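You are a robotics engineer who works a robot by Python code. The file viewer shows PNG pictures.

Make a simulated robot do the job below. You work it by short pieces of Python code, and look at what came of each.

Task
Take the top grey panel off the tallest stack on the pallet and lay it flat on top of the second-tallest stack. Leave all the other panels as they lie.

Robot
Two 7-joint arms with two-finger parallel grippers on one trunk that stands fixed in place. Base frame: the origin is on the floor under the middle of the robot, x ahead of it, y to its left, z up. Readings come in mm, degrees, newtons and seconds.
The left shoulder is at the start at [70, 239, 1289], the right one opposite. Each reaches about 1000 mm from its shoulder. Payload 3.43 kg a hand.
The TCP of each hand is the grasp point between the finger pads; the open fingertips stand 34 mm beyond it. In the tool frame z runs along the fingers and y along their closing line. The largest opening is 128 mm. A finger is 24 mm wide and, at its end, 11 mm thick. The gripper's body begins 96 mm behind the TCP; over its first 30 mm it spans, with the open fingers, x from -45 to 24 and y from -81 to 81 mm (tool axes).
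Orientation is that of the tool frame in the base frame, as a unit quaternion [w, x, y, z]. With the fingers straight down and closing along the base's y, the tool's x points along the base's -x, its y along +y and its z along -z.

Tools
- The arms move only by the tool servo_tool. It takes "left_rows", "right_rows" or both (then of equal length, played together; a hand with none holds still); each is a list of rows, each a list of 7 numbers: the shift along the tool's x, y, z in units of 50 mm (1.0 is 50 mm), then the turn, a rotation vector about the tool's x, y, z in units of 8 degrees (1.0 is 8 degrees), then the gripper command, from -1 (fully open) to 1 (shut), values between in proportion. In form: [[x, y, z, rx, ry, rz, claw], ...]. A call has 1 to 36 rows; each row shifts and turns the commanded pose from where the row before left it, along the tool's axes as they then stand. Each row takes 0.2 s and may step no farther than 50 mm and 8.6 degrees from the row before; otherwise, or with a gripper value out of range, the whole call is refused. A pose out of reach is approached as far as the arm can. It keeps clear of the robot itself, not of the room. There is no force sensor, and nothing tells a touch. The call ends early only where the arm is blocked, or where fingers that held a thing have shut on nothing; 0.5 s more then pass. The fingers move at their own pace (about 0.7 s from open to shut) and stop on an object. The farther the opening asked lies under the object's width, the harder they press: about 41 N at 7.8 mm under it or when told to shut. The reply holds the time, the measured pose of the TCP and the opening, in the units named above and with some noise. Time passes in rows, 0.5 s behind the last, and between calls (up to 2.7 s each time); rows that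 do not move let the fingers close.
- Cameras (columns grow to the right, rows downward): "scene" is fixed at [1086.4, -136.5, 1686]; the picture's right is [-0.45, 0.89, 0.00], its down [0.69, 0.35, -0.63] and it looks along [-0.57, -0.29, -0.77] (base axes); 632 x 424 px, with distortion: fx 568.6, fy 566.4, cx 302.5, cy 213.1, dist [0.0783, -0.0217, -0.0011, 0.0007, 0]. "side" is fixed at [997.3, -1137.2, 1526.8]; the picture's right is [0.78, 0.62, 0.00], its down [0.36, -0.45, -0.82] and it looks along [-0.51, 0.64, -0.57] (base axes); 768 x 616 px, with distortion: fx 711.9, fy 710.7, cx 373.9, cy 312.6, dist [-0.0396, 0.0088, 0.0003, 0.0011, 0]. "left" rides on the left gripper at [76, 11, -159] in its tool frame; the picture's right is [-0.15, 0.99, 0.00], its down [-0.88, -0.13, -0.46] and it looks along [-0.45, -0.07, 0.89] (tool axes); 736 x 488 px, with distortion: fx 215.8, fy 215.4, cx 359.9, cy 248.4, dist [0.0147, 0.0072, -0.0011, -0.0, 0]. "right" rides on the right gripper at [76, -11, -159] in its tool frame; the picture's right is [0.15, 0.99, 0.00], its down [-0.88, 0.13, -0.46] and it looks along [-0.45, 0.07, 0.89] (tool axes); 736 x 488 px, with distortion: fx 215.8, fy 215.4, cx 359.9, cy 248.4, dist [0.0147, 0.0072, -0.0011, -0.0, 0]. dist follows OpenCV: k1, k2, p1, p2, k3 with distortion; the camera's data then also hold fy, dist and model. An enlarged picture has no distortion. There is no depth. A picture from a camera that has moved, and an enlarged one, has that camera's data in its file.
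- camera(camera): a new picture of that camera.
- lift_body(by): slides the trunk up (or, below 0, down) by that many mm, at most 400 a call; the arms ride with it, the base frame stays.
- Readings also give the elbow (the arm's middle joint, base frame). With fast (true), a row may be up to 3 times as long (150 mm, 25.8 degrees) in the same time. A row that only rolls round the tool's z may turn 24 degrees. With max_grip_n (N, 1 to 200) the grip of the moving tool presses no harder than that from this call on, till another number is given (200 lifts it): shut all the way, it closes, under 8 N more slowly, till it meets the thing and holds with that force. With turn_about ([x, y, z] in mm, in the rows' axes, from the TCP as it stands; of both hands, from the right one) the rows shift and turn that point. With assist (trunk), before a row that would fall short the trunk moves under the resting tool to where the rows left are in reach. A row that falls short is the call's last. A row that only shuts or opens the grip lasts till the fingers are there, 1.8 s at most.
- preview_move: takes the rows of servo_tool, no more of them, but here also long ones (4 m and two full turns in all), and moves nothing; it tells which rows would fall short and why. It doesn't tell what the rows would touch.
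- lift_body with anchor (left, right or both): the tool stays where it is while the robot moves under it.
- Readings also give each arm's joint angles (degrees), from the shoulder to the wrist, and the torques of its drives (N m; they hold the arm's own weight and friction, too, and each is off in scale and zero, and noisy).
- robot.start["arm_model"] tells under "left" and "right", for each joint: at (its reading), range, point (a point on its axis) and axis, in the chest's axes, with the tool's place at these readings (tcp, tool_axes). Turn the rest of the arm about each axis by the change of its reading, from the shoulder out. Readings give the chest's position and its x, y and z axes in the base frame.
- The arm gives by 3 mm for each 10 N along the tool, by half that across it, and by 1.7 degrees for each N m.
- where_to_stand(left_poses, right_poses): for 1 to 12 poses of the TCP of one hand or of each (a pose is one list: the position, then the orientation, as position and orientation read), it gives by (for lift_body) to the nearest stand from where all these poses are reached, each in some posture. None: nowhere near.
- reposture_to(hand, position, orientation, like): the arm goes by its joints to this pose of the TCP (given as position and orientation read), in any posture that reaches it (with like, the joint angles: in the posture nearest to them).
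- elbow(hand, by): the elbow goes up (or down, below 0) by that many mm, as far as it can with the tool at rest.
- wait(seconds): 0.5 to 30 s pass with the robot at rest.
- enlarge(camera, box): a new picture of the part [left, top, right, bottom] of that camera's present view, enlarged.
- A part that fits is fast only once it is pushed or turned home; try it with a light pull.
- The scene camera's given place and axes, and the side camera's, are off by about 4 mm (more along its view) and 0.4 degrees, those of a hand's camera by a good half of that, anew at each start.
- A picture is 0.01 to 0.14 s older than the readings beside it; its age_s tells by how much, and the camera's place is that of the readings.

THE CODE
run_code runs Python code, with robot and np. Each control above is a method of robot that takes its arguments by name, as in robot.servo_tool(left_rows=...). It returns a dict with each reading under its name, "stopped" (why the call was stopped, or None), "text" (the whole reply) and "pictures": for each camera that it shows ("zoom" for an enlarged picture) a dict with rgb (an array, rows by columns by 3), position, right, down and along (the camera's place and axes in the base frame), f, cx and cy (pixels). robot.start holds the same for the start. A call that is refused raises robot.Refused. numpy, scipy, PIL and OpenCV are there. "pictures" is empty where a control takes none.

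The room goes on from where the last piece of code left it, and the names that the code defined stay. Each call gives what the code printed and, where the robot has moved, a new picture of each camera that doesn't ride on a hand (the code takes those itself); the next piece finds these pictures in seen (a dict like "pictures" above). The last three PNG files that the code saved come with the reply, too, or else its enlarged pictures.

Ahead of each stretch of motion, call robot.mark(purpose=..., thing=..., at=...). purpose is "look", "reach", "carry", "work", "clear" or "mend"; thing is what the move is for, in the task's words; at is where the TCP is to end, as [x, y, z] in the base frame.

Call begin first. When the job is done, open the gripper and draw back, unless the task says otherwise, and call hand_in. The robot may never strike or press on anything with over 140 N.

Request:
begin()

```text
The code runs in /workdir/runs/start0.
clock: 0.0
left_position: [511.2, -104.8, 1195.6]
left_orientation: [0.0, 0.001, 1.0, 0.001]
left_width: 128.1
left_joint angles: [106.4, 3.8, -87.7, 94.0, -73.6, 92.1, -89.1]
left_joint torques: [34.91, 1.94, 8.66, -2.15, -0.15, -0.04, 0.0]
left_elbow: [483.2, 235.1, 1413.8]
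right_position: [379.3, -507.4, 1115.5]
right_orientation: [-0.001, 0.0, 1.0, 0.001]
right_width: 128.1
right_joint angles: [22.7, 98.9, -17.6, 126.6, 99.7, -89.3, 33.5]
right_joint torques: [5.97, 19.16, 8.61, -1.25, 0.06, -0.03, 0.07]
right_elbow: [80.2, -662.6, 1352.3]
trunk travel left (down, up): [-769.0, 171.0]
chest position: [4.7, -3.8, 1289.5]
chest axes: [[1.0, -0.0004, -0.0032], [0.0004, 1.0, 0.0023], [0.0032, -0.0023, 1.0]]
at 0 s; pictures: scene, side
```

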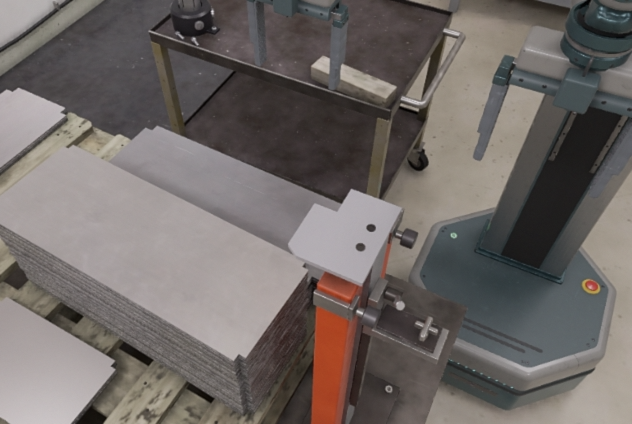

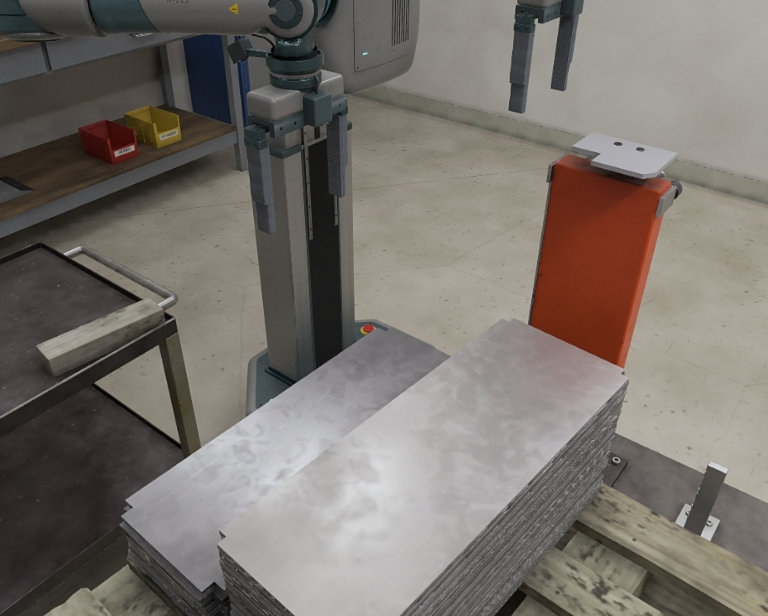

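```python
from PIL import Image
import json
print(robot.start.keys())
for k,v in robot.start.items():
    if k not in('pictures',): print(k, v)
def save(p,name,scale=1):
    im=Image.fromarray(np.asarray(p['rgb']).astype(np.uint8))
    if scale!=1: im=im.resize((int(im.width*scale),int(im.height*scale)),Image.LANCZOS)
    im.save(name)
L0=robot.camera(camera='left')['pictures']; R0=robot.camera(camera='right')['pictures']
print(L0.keys(), {k:v for k,v in L0['left'].items() if k!='rgb'})
save(L0['left'],'l0.png',2); save(R0['right'],'r0.png',2)
```

```text
dict_keys(['stopped', 'text', 'clock', 'left_position', 'left_orientation', 'left_width', 'left_joint angles', 'left_joint torques', 'left_elbow', 'right_position', 'right_orientation', 'right_width', 'right_joint angles', 'right_joint torques', 'right_elbow', 'trunk travel left (down, up)', 'chest position', 'chest axes', 'pictures', 'arm_model'])
stopped None
text clock: 0.0
left_position: [511.2, -104.8, 1195.6]
left_orientation: [0.0, 0.001, 1.0, 0.001]
left_width: 128.1
left_joint angles: [106.4, 3.8, -87.7, 94.0, -73.6, 92.1, -89.1]
left_joint torques: [34.91, 1.94, 8.66, -2.15, -0.15, -0.04, 0.0]
left_elbow: [483.2, 235.1, 1413.8]
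right_position: [379.3, -507.4, 1115.5]
right_orientation: [-0.001, 0.0, 1.0, 0.001]
right_width: 128.1
right_joint angles: [22.7, 98.9, -17.6, 126.6, 99.7, -89.3, 33.5]
right_joint torques: [5.97, 19.16, 8.61, -1.25, 0.06, -0.03, 0.07]
right_elbow: [80.2, -662.6, 1352.3]
trunk travel left (down, up): [-769.0, 171.0]
chest position: [4.7, -3.8, 1289.5]
chest axes: [[1.0, -0.0004, -0.0032], [0.0004, 1.0, 0.0023], [0.0032, -0.0023, 1.0]]
clock 0.0
left_position [511.2, -104.8, 1195.6]
left_orientation [0.0, 0.001, 1.0, 0.001]
left_width 128.1
left_joint angles [106.4, 3.8, -87.7, 94.0, -73.6, 92.1, -89.1]
left_joint torques [34.91, 1.94, 8.66, -2.15, -0.15, -0.04, 0.0]
left_elbow [483.2, 235.1, 1413.8]
right_position [379.3, -507.4, 1115.5]
right_orientation [-0.001, 0.0, 1.0, 0.001]
right_width 128.1
right_joint angles [22.7, 98.9, -17.6, 126.6, 99.7, -89.3, 33.5]
right_joint torques [5.97, 19.16, 8.61, -1.25, 0.06, -0.03, 0.07]
right_elbow [80.2, -662.6, 1352.3]
trunk travel left (down, up) [-769.0, 171.0]
chest position [4.7, -3.8, 1289.5]
chest axes [[1.0, -0.0004, -0.0032], [0.0004, 1.0, 0.0023], [0.0032, -0.0023, 1.0]]
arm_model {'left': {'at': [106.41, 3.78, -87.66, 94.01, -73.55, 92.1, -89.1], 'range': [[-66.0, 170.0], [-23.0, 147.0], [-147.0, 147.0], [2.0, 144.0], [-164.0, 164.0], [-115.0, 115.0], [-172.0, 172.0]], 'point': [[65.9, 166.3, 0.2], [65.9, 242.4, 0.0], [188.8, 251.0, 36.6], [477.3, 238.5, 124.0], [506.9, 130.7, 137.7], [503.3, -97.9, 146.9], [503.6, -98.1, 91.9]], 'axis': [[0.0, -1.0, 0.0023], [-0.2855, 0.0022, 0.9584], [-0.9563, -0.0667, -0.2848], [0.2879, -0.043, -0.9567], [0.0155, 0.9991, -0.0403], [0.9999, -0.0153, 0.0056], [-0.0055, 0.0038, 1.0]], 'slides': [False, False, False, False, False, False, False], 'tcp': [504.6, -98.8, -89.1], 'tool_axes':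 [[-1.0, -0.0005, -0.0055], [-0.0004, 1.0, -0.0038], [0.0055, -0.0038, -1.0]]}, 'right': {'at': [22.69, 98.94, -17.56, 126.6, 99.71, -89.32, 33.46], 'range': [[-66.0, 170.0], [-23.0, 147.0], [-147.0, 147.0], [2.0, 144.0], [-164.0, 164.0], [-115.0, 115.0], [-172.0, 172.0]], 'point': [[65.9, -160.3, 0.9], [65.9, -236.4, 1.1], [58.2, -363.4, 19.8], [72.5, -661.0, 66.6], [180.1, -628.4, 71.2], [371.1, -502.2, 69.1], [371.3, -502.4, 14.1]], 'axis': [[0.0, -1.0, 0.0023], [-0.9213, -0.0009, -0.3887], [-0.0604, -0.9875, 0.1455], [-0.0882, 0.1505, 0.9847], [0.8342, 0.5513, -0.0095], [0.5514, -0.8342, 0.0056], [0.005, -0.0034, -1.0]], 'slides': [False, False, False, False, False, False, False], 'tcp': [372.2, -503.0, -166.9], 'tool_axes': [[-1.0, 0.0, -0.005], [0.0, 1.0, -0.0034], [0.005, -0.0034, -1.0]]}}
dict_keys(['left']) {'position': array([ 436.9,  -92.8, 1355.1]), 'right': array([1.451e-01, 9.894e-01, 8.000e-04]), 'down': array([ 0.8812, -0.1296,  0.4546]), 'along': array([ 0.4499, -0.0652, -0.8906]), 'f': 215.8, 'cx': 359.9, 'cy': 248.4, 'fy': 215.4, 'dist': array([ 0.0147,  0.0072, -0.0011, -0.    ,  0.    ]), 'model': 'radial', 'age_s': 0.031}
at 0 s; pictures: l0.png, r0.png
```

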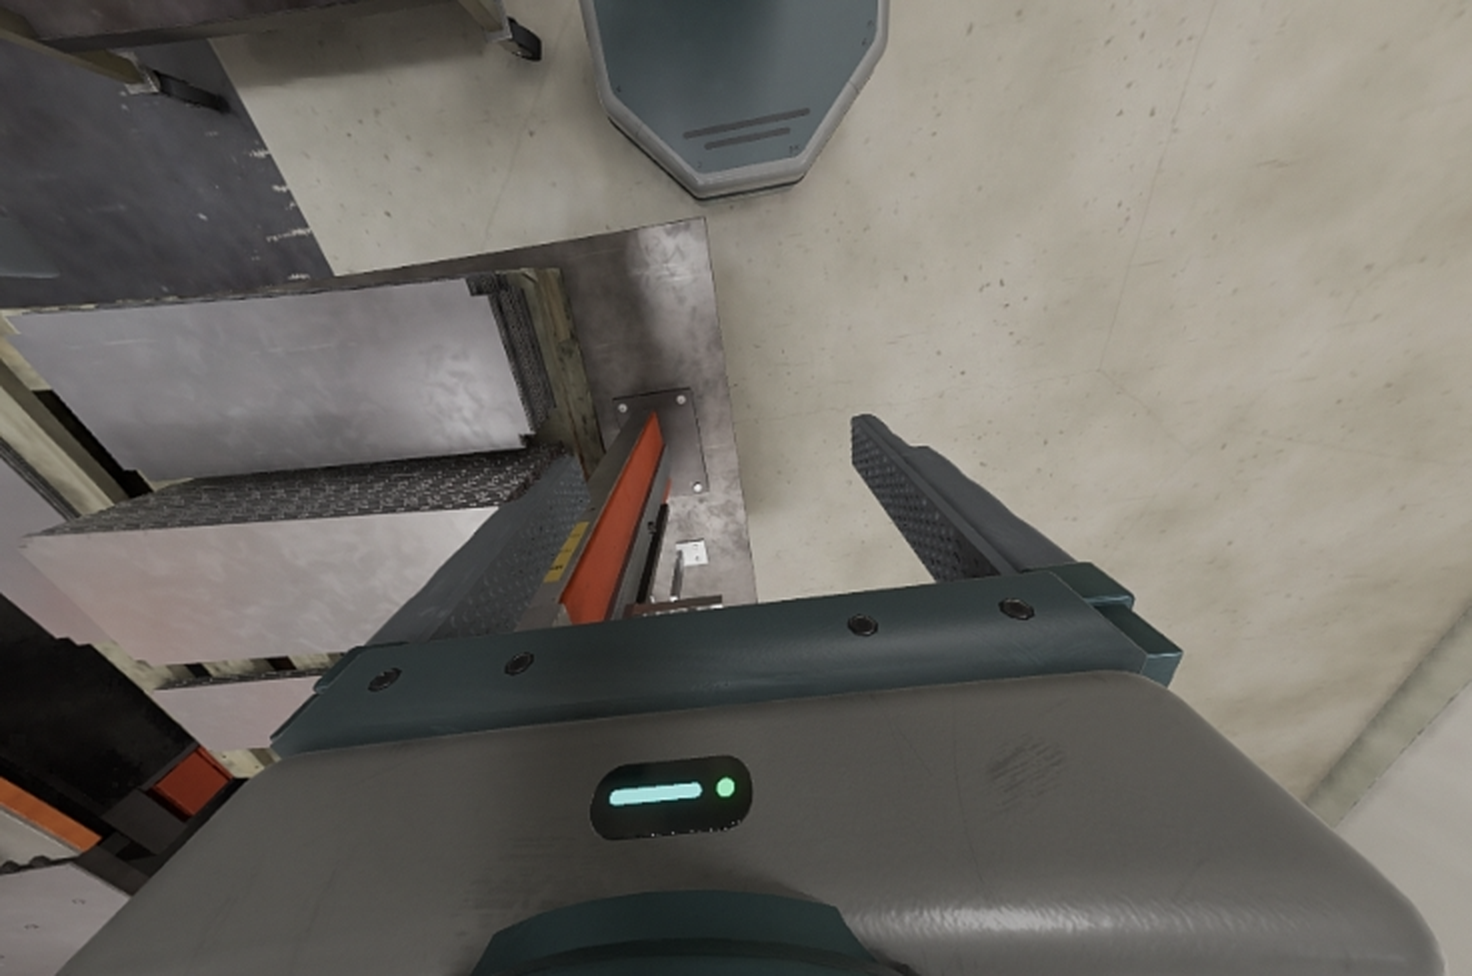

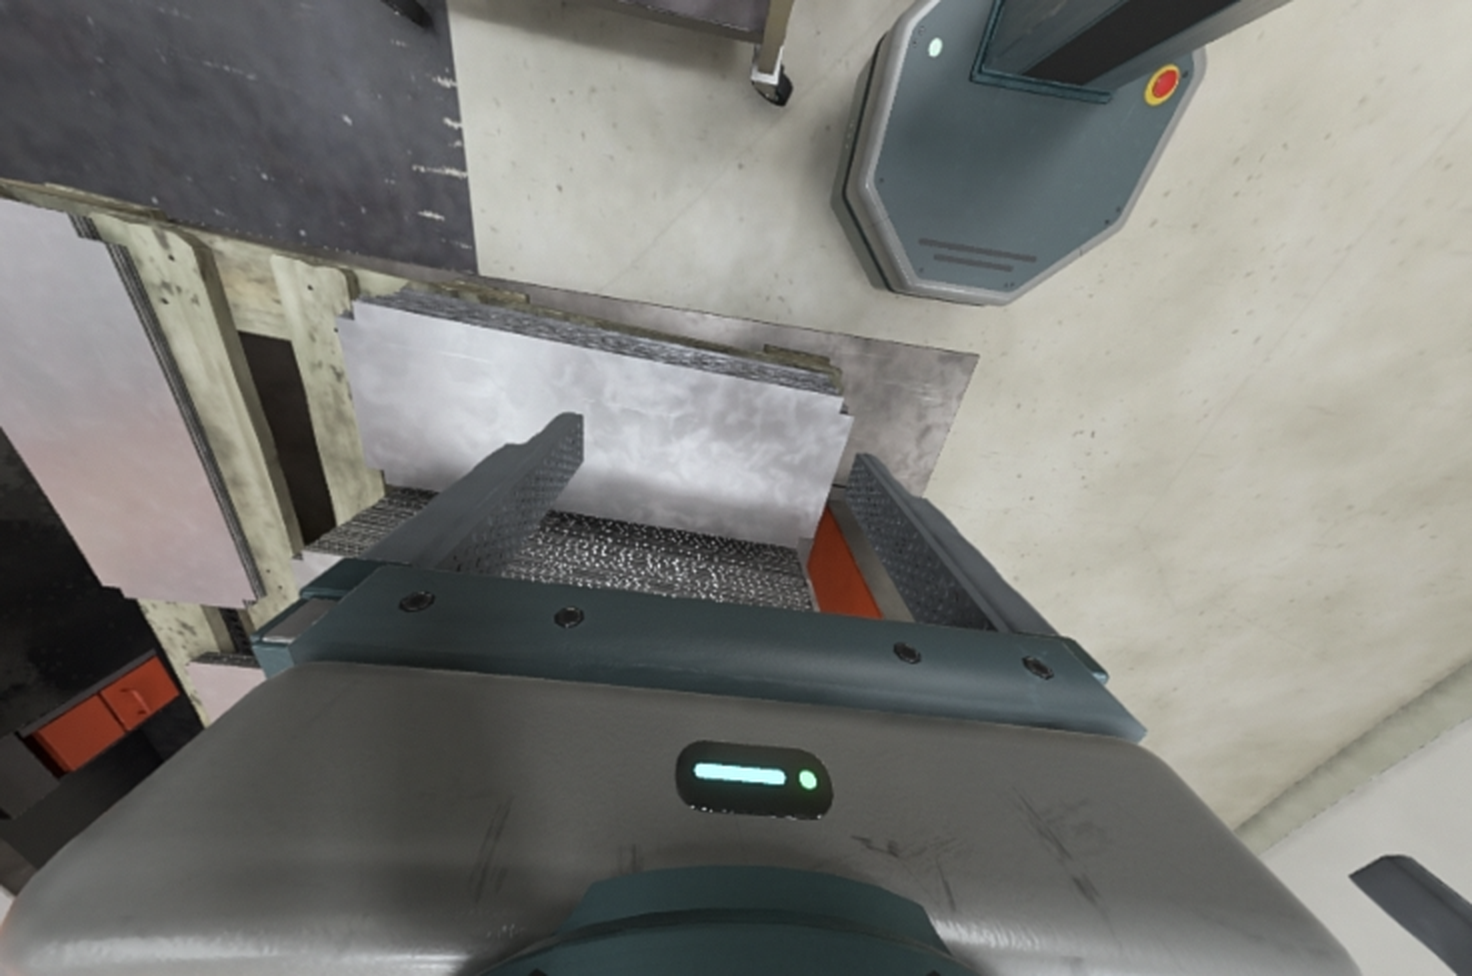

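```python
S0=robot.start['pictures']['scene']; D0=robot.start['pictures']['side']
def zoom(cam,box,name=None,scale=1):
    p=robot.enlarge(camera=cam,box=box)['pictures']['zoom']
    if name: save(p,name,scale)
    return p
save(S0,'s0.png',2.4)
z1=zoom('scene',[130,0,290,110],'z1.png')
z2=zoom('scene',[260,170,480,420],'z2.png')
print(z1['rgb'].shape,{k:v for k,v in z1.items() if k!='rgb'})
```

```text
(421, 632, 3) {'position': array([1086.4, -136.5, 1686. ]), 'right': array([-0.4501,  0.893 ,  0.    ]), 'down': array([ 0.6909,  0.3483, -0.6335]), 'along': array([-0.5657, -0.2852, -0.7737]), 'f': 2197.9, 'cx': 670.3, 'cy': 817.3, 'age_s': 0.1}
at 0 s; pictures: s0.png, z1.png, z2.png
```

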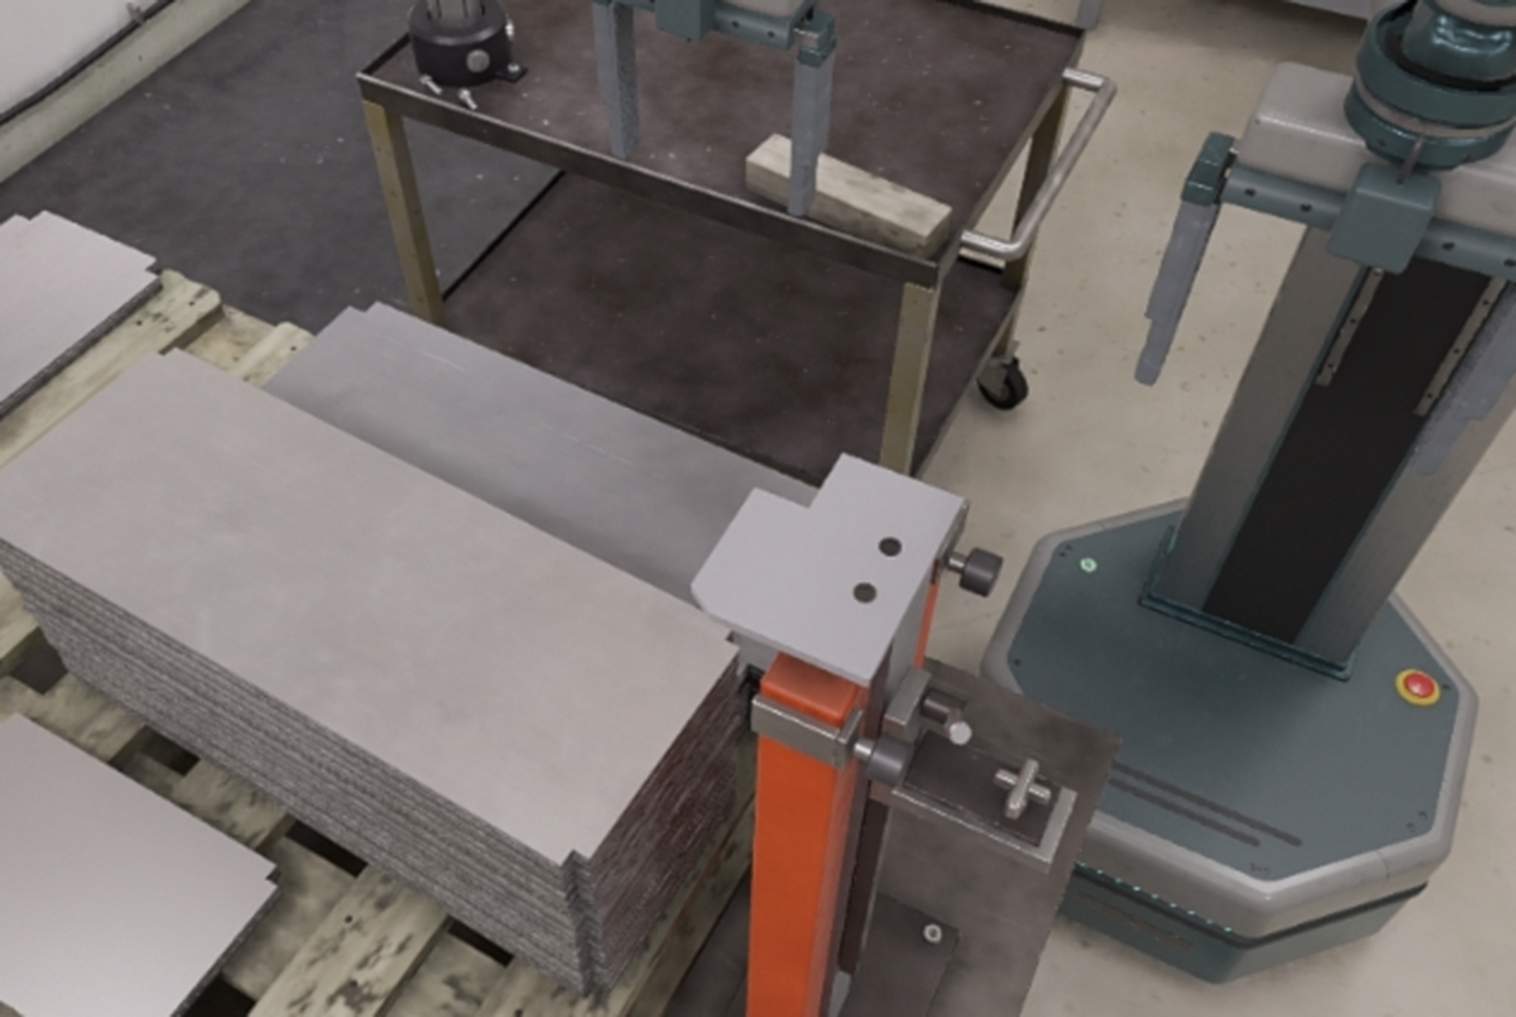

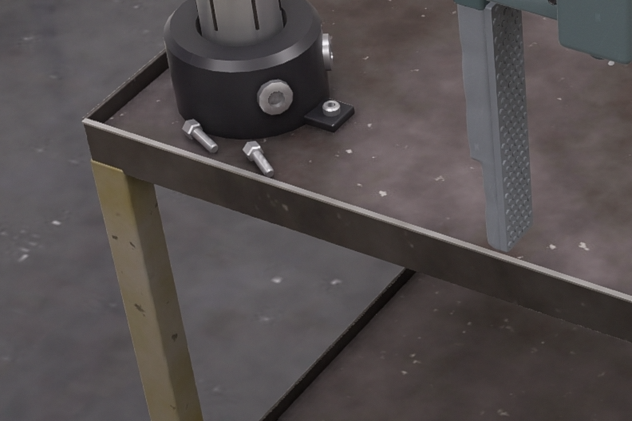

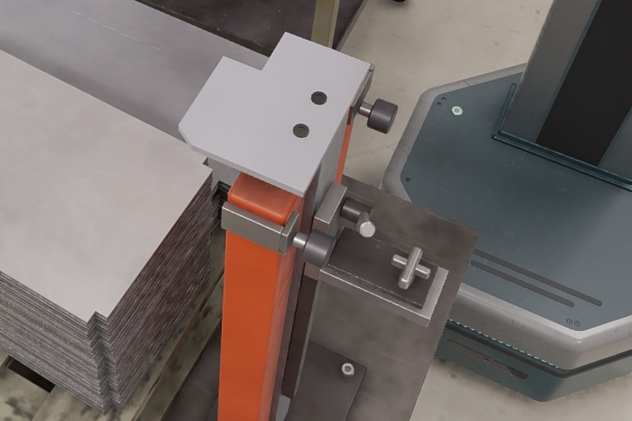

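```python
save(D0,'d0.png',2)
z3=zoom('side',[480,290,660,440],'z3.png',1.5)
z4=zoom('side',[100,460,300,616],'z4.png',1.5)
```

```text
at 0 s; pictures: d0.png, z3.png, z4.png
```

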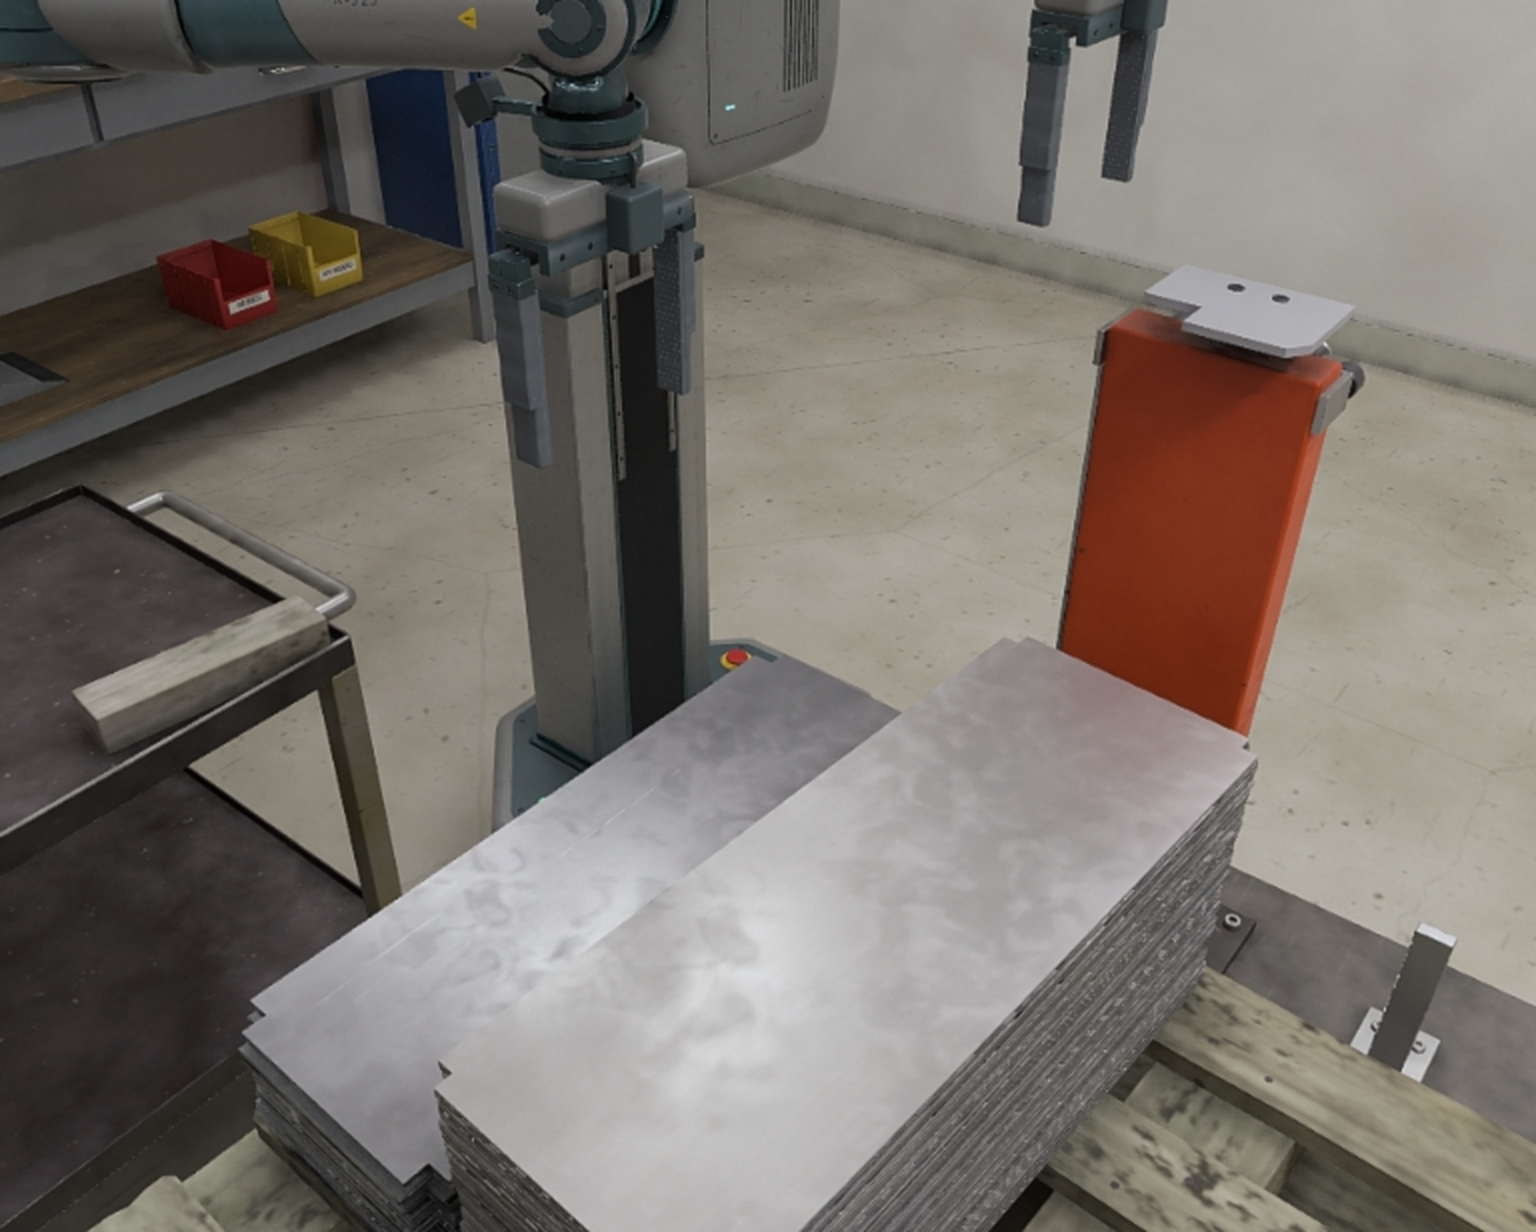

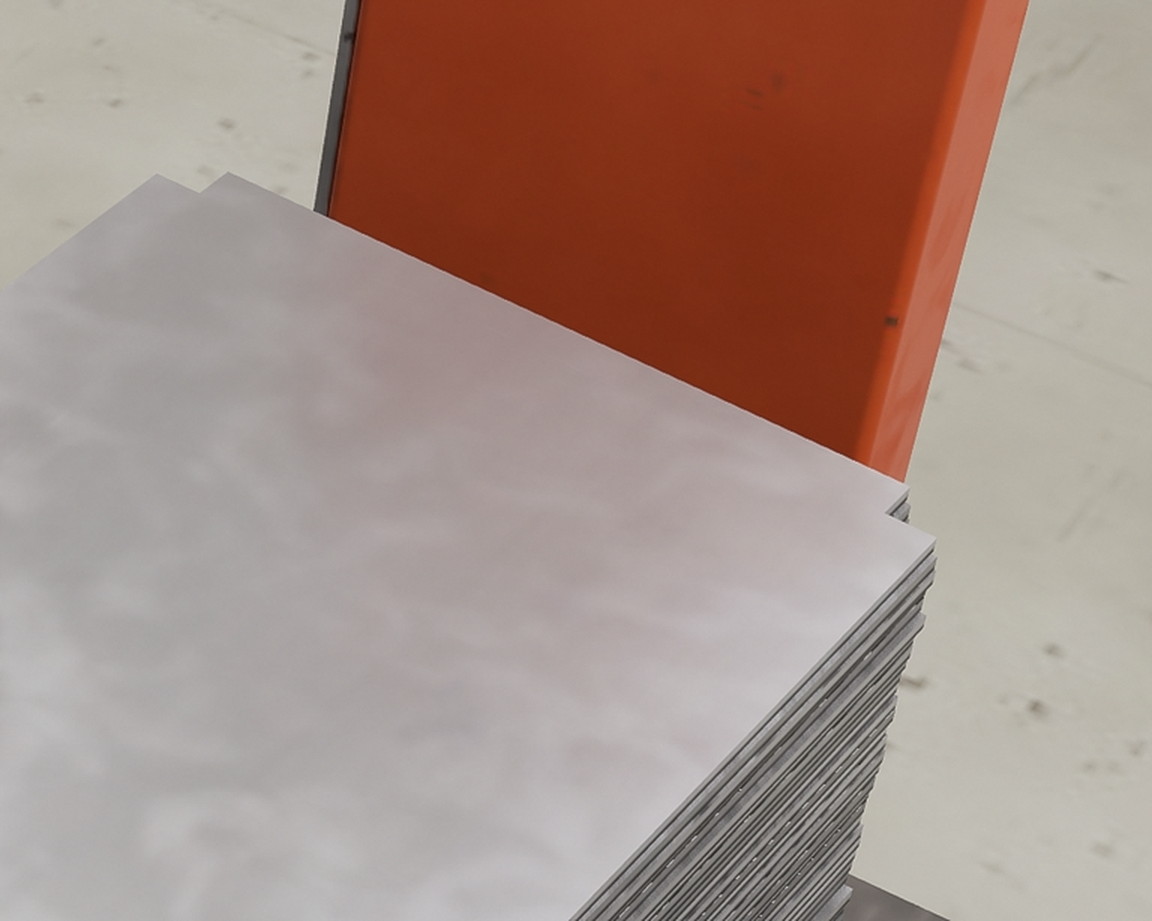

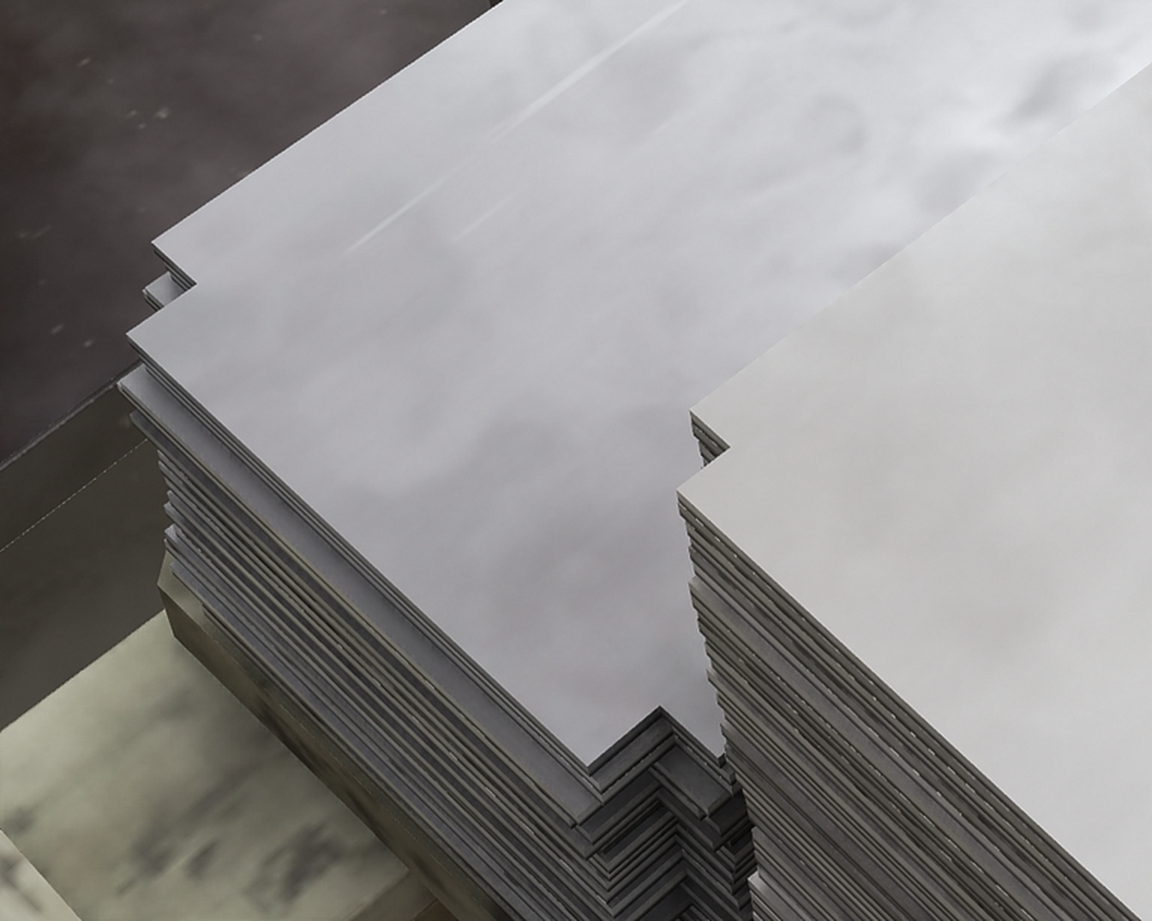

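```python
import cv2
def ray(p,u,v):
    f=p['f']; fy=p.get('fy',f)
    if p.get('dist') is not None:
        K=np.array([[f,0,p['cx']],[0,fy,p['cy']],[0,0,1]])
        x,y=cv2.undistortPoints(np.array([[[u,v]]],float),K,np.array(p['dist'],float))[0,0]
    else: x,y=(u-p['cx'])/f,(v-p['cy'])/fy
    d=np.array(p['right'])*x+np.array(p['down'])*y+np.array(p['along'])
    return np.array(p['position'],float),d/np.linalg.norm(d)
def proj(p,X):
    X=np.atleast_2d(np.array(X,float))-np.array(p['position'])
    c=np.stack([X@np.array(p['right']),X@np.array(p['down']),X@np.array(p['along'])],1)
    f=p['f']; fy=p.get('fy',f)
    K=np.array([[f,0,p['cx']],[0,fy,p['cy']],[0,0,1]])
    d=np.array(p['dist'],float) if p.get('dist') is not None else np.zeros(5)
    return cv2.projectPoints(c,np.zeros(3),np.zeros(3),K,d)[0][:,0]
def tri(*rays):
    A=np.zeros((3,3));b=np.zeros(3)
    for o,d in rays:
        M=np.eye(3)-np.outer(d,d);A+=M;b+=M@o
    X=np.linalg.solve(A,b)
    return X,[float(np.linalg.norm(np.cross(X-o,d))) for o,d in rays]
def onz(r,z):
    o,d=r; return o+d*(z-o[2])/d[2]
np.set_printoptions(precision=1,suppress=True)
def rs(p,u,v,s): return ray(p,(u+.5)/s-.5,(v+.5)/s-.5)
# coarse
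print('A near-left notch', tri(rs(S0,738,647,2.4),rs(D0,1027,638,2)))
print('A far-left', tri(rs(S0,587,858,2.4),rs(D0,1248,738,2)), tri(rs(S0,561,866,2.4),rs(D0,1257,757,2)))
print('A near-right', tri(rs(S0,177,349,2.4),rs(D0,439,1062,2)), tri(rs(S0,152,354,2.4),rs(D0,435,1088,2)))
print('B near-right', tri(rs(S0,379,302,2.4),rs(D0,251,1002,2)), tri(rs(S0,351,306,2.4),rs(D0,242,1033,2)))
print('post top', tri(rs(S0,844,453,2.4),rs(D0,1145,291,2)),tri(rs(S0,966,499,2.4),rs(D0,1185,265,2)),tri(rs(S0,870,678,2.4),rs(D0,1354,306,2)),tri(rs(S0,756,489,2.4),rs(D0,1183,320,2)),tri(rs(S0,692,583,2.4),rs(D0,1287,349,2)))
za=zoom('scene',[200,320,290,410],'za.png',2)
zb=zoom('scene',[40,110,180,200],'zb.png',2)
zc=zoom('scene',[260,235,350,310],'zc.png',2)
```

```text
A near-left notch (array([ 633.8, -356.1,  931.1]), [0.5004192337483804, 0.5004192337486202])
A far-left (array([ 806.6, -368.8,  933.1]), [1.6748630493581453, 1.674863049358119]) (array([ 817.6, -380.5,  930.8]), [1.071235267644143, 1.0712352676439876])
A near-right (array([ 582.8, -871.7,  931.4]), [1.7717547173792862, 1.7717547173793182]) (array([ 595.3, -884.4,  932.5]), [0.7214893246725905, 0.7214893246726032])
B near-right (array([ 370.4, -863.4,  813.4]), [2.6693026724264564, 2.6693026724265265]) (array([ 387.6, -882.3,  814.4]), [2.6988460262572826, 2.6988460262571934])
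post top (array([ 652.7, -289.1, 1178. ]), [1.4138253112869703, 1.4138253112868744]) (array([ 652. , -224.6, 1176.4]), [1.7092551178369735, 1.7092551178369106]) (array([ 768.1, -225.9, 1177.4]), [1.9051919925398448, 1.905191992539885]) (array([ 692.7, -318.2, 1177.6]), [1.967899359825316, 1.9678993598251442]) (array([ 759. , -319.2, 1178. ]), [0.9059228124268245, 0.9059228124268879])
at 0 s; pictures: za.png, zb.png, zc.png
```

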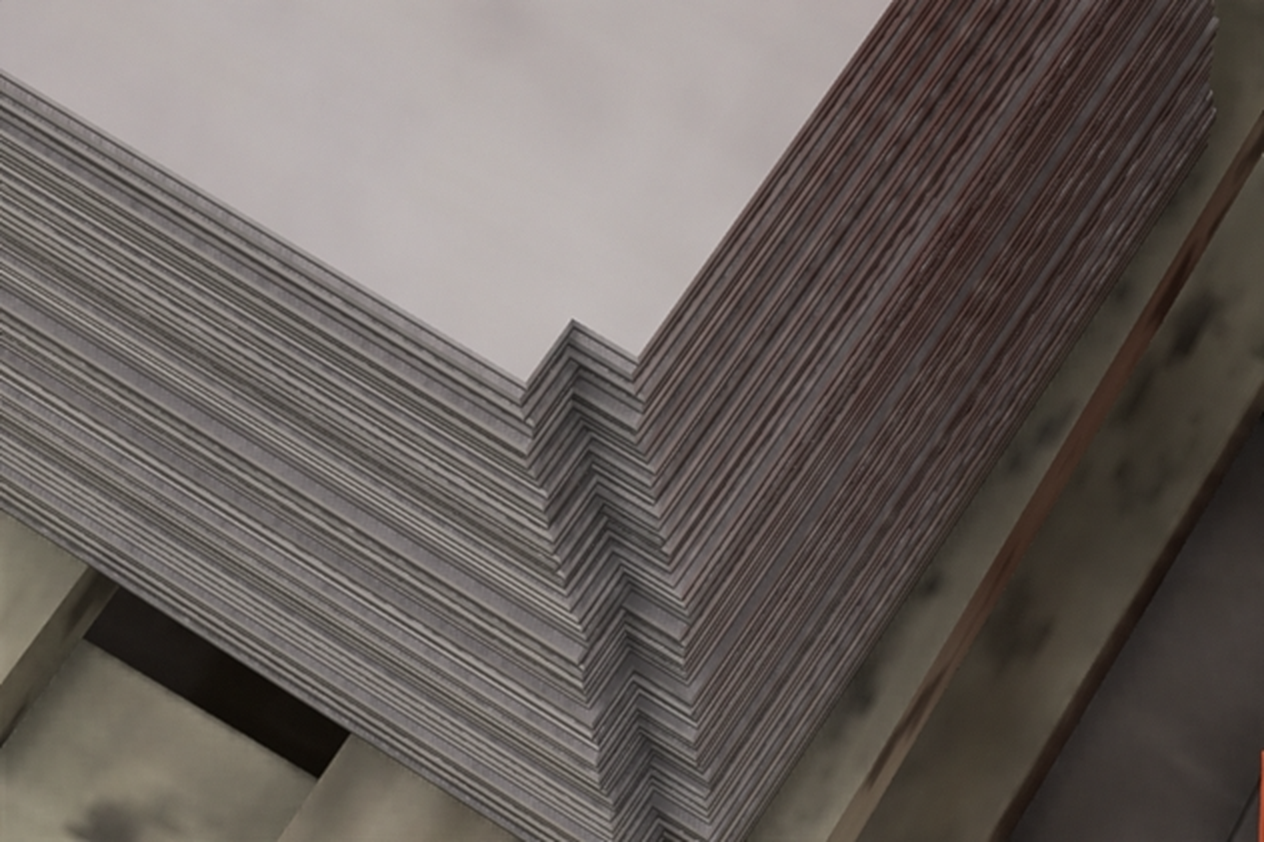

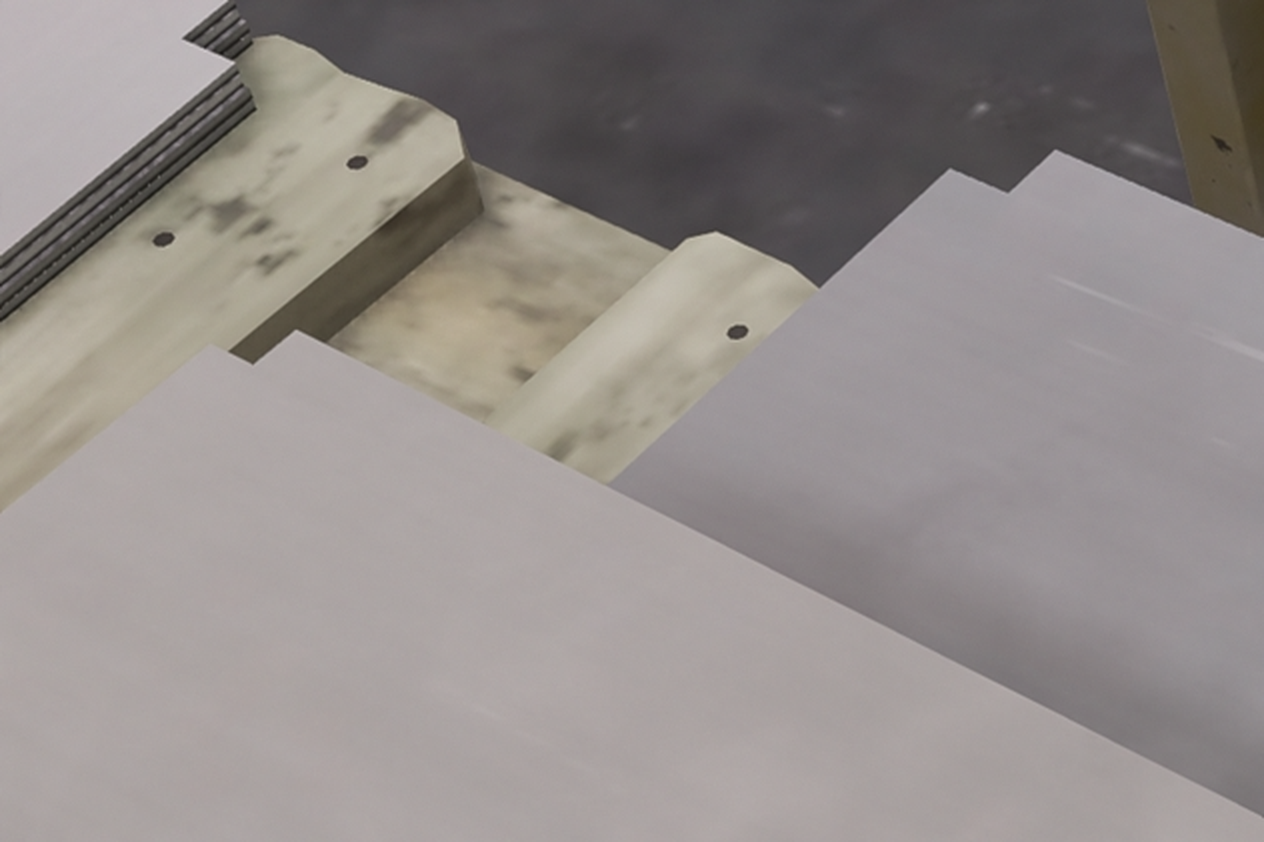

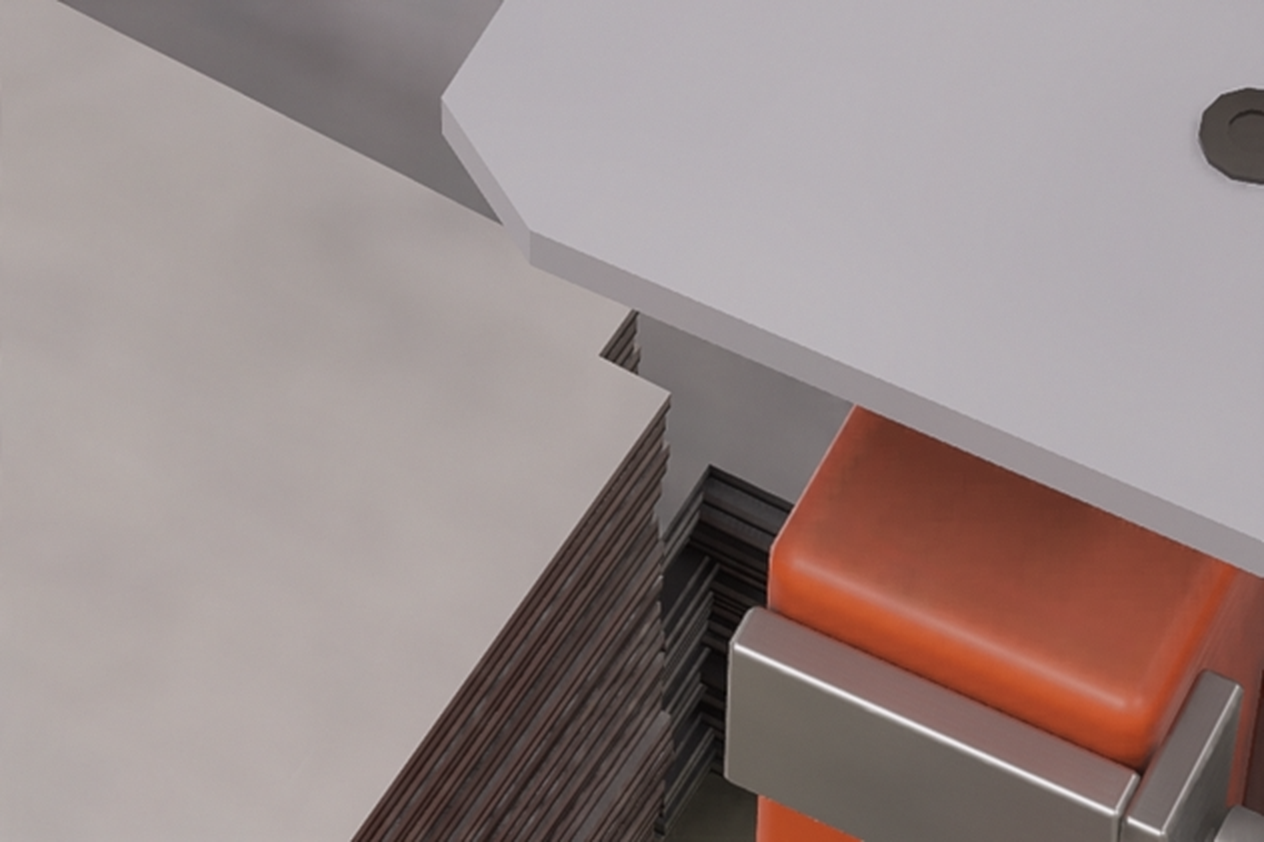

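```python
P={}
P['A_nl_long']=tri(rs(zc,638,311,2),rs(z3,157,174,1.5))
P['A_nl_in']=tri(rs(zc,599,355,2),rs(z3,200,193,1.5))
P['A_nl_end']=tri(rs(zc,669,392,2),rs(z3,228,172,1.5))
P['A_fl_end']=tri(rs(za,637,360,2),rs(z3,908,485,1.5))
P['A_fl_in']=tri(rs(za,573,319,2),rs(z3,884,514,1.5))
P['A_fl_long']=tri(rs(za,526,382,2),rs(z3,936,538,1.5))
P['A_nr_long']=tri(rs(zb,296,330,2),rs(z4,690,409,1.5))
P['A_nr_in']=tri(rs(zb,253,364,2),rs(z4,730,447,1.5))
P['A_nr_end']=tri(rs(zb,213,344,2),rs(z4,677,488,1.5))
P['B_nr_long']=tri(rs(zb,1056,149,2),rs(z4,151,241,1.5))
P['B_nr_in']=tri(rs(zb,1008,193,2),rs(z4,196,284,1.5))
P['B_nr_end']=tri(rs(zb,951,168,2),rs(z4,126,333,1.5))
for k,v in P.items(): print(k,v[0],np.round(v[1],1))
zB=813
for n,r in [('B_fr_end',rs(z4,588,767,1.5)),('B_fr_in',rs(z4,661,706,1.5)),('B_fr_long',rs(z4,718,757,1.5)),('B_nl_long',rs(D0,754,660,2)),('B_nl_end',rs(D0,780,656,2)),('B_fl_end',rs(D0,868,692,2)),('B_fl_in',rs(zc,710,465,2))]:
    print(n,onz(r,zB))
for n,r in [('B_nr_long',rs(R0['right'],354,301,2)),('B_nl_long',rs(R0['right'],844,396,2)),('B_nl_end',rs(R0['right'],854,416,2)),('B_fl_end',rs(R0['right'],812,539,2)),('B_nl_long',rs(L0['left'],463,278,2)),('B_nl_end',rs(L0['left'],487,294,2)),('B_fl_end',rs(L0['left'],532,433,2))]:
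    print(n,onz(r,zB))
print('C corner',tri(rs(zb,235,62,2),rs(R0['right'],101,240,2)))
zd=zoom('scene',[0,280,160,424],'zd.png',2)
ze=zoom('right',[0,60,200,380],'ze.png',2)
zf=zoom('left',[0,200,220,440],'zf.png',2)
```

```text
A_nl_long [ 621.4 -364.8  930.1] [1.8 1.8]
A_nl_in [ 632.6 -365.9  931.1] [0.7 0.7]
A_nl_end [ 633.6 -354.2  931.1] [0.8 0.8]
A_fl_end [ 806.9 -366.9  931.7] [1.4 1.4]
A_fl_in [ 806.1 -378.9  931.5] [0.9 0.9]
A_fl_long [ 818.  -379.9  931.7] [0.9 0.9]
A_nr_long [ 583.1 -871.8  933.1] [1.6 1.6]
A_nr_in [ 594.9 -872.9  933.1] [1.6 1.6]
A_nr_end [ 593.9 -884.4  932.9] [1.7 1.7]
B_nr_long [ 371.  -863.5  815. ] [2. 2.]
B_nr_in [ 389.2 -864.6  815. ] [2. 2.]
B_nr_end [ 388.3 -882.3  815. ] [2.1 2.1]
B_fr_end [ 551.3 -888.7  813. ]
B_fr_in [ 552.1 -870.6  813. ]
B_fr_long [ 569.8 -871.2  813. ]
B_nl_long [ 395.9 -373.4  813. ]
B_nl_end [ 409.6 -355.1  813. ]
B_fl_end [ 496.8 -350.   813. ]
B_fl_in [ 573.5 -375.9  813. ]
B_nr_long [ 378.3 -863.7  813. ]
B_nl_long [ 395.7 -370.8  813. ]
B_nl_end [ 415.4 -353.8  813. ]
B_fl_end [ 577.7 -360.5  813. ]
B_nl_long [ 399.1 -375.   813. ]
B_nl_end [ 417.8 -355.3  813. ]
B_fl_end [ 581.7 -362.   813. ]
C corner (array([  375.7, -1149.6,   736.6]), [0.35695575050030853, 0.3569557505003145])
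at 0 s; pictures: zd.png, ze.png, zf.png
```

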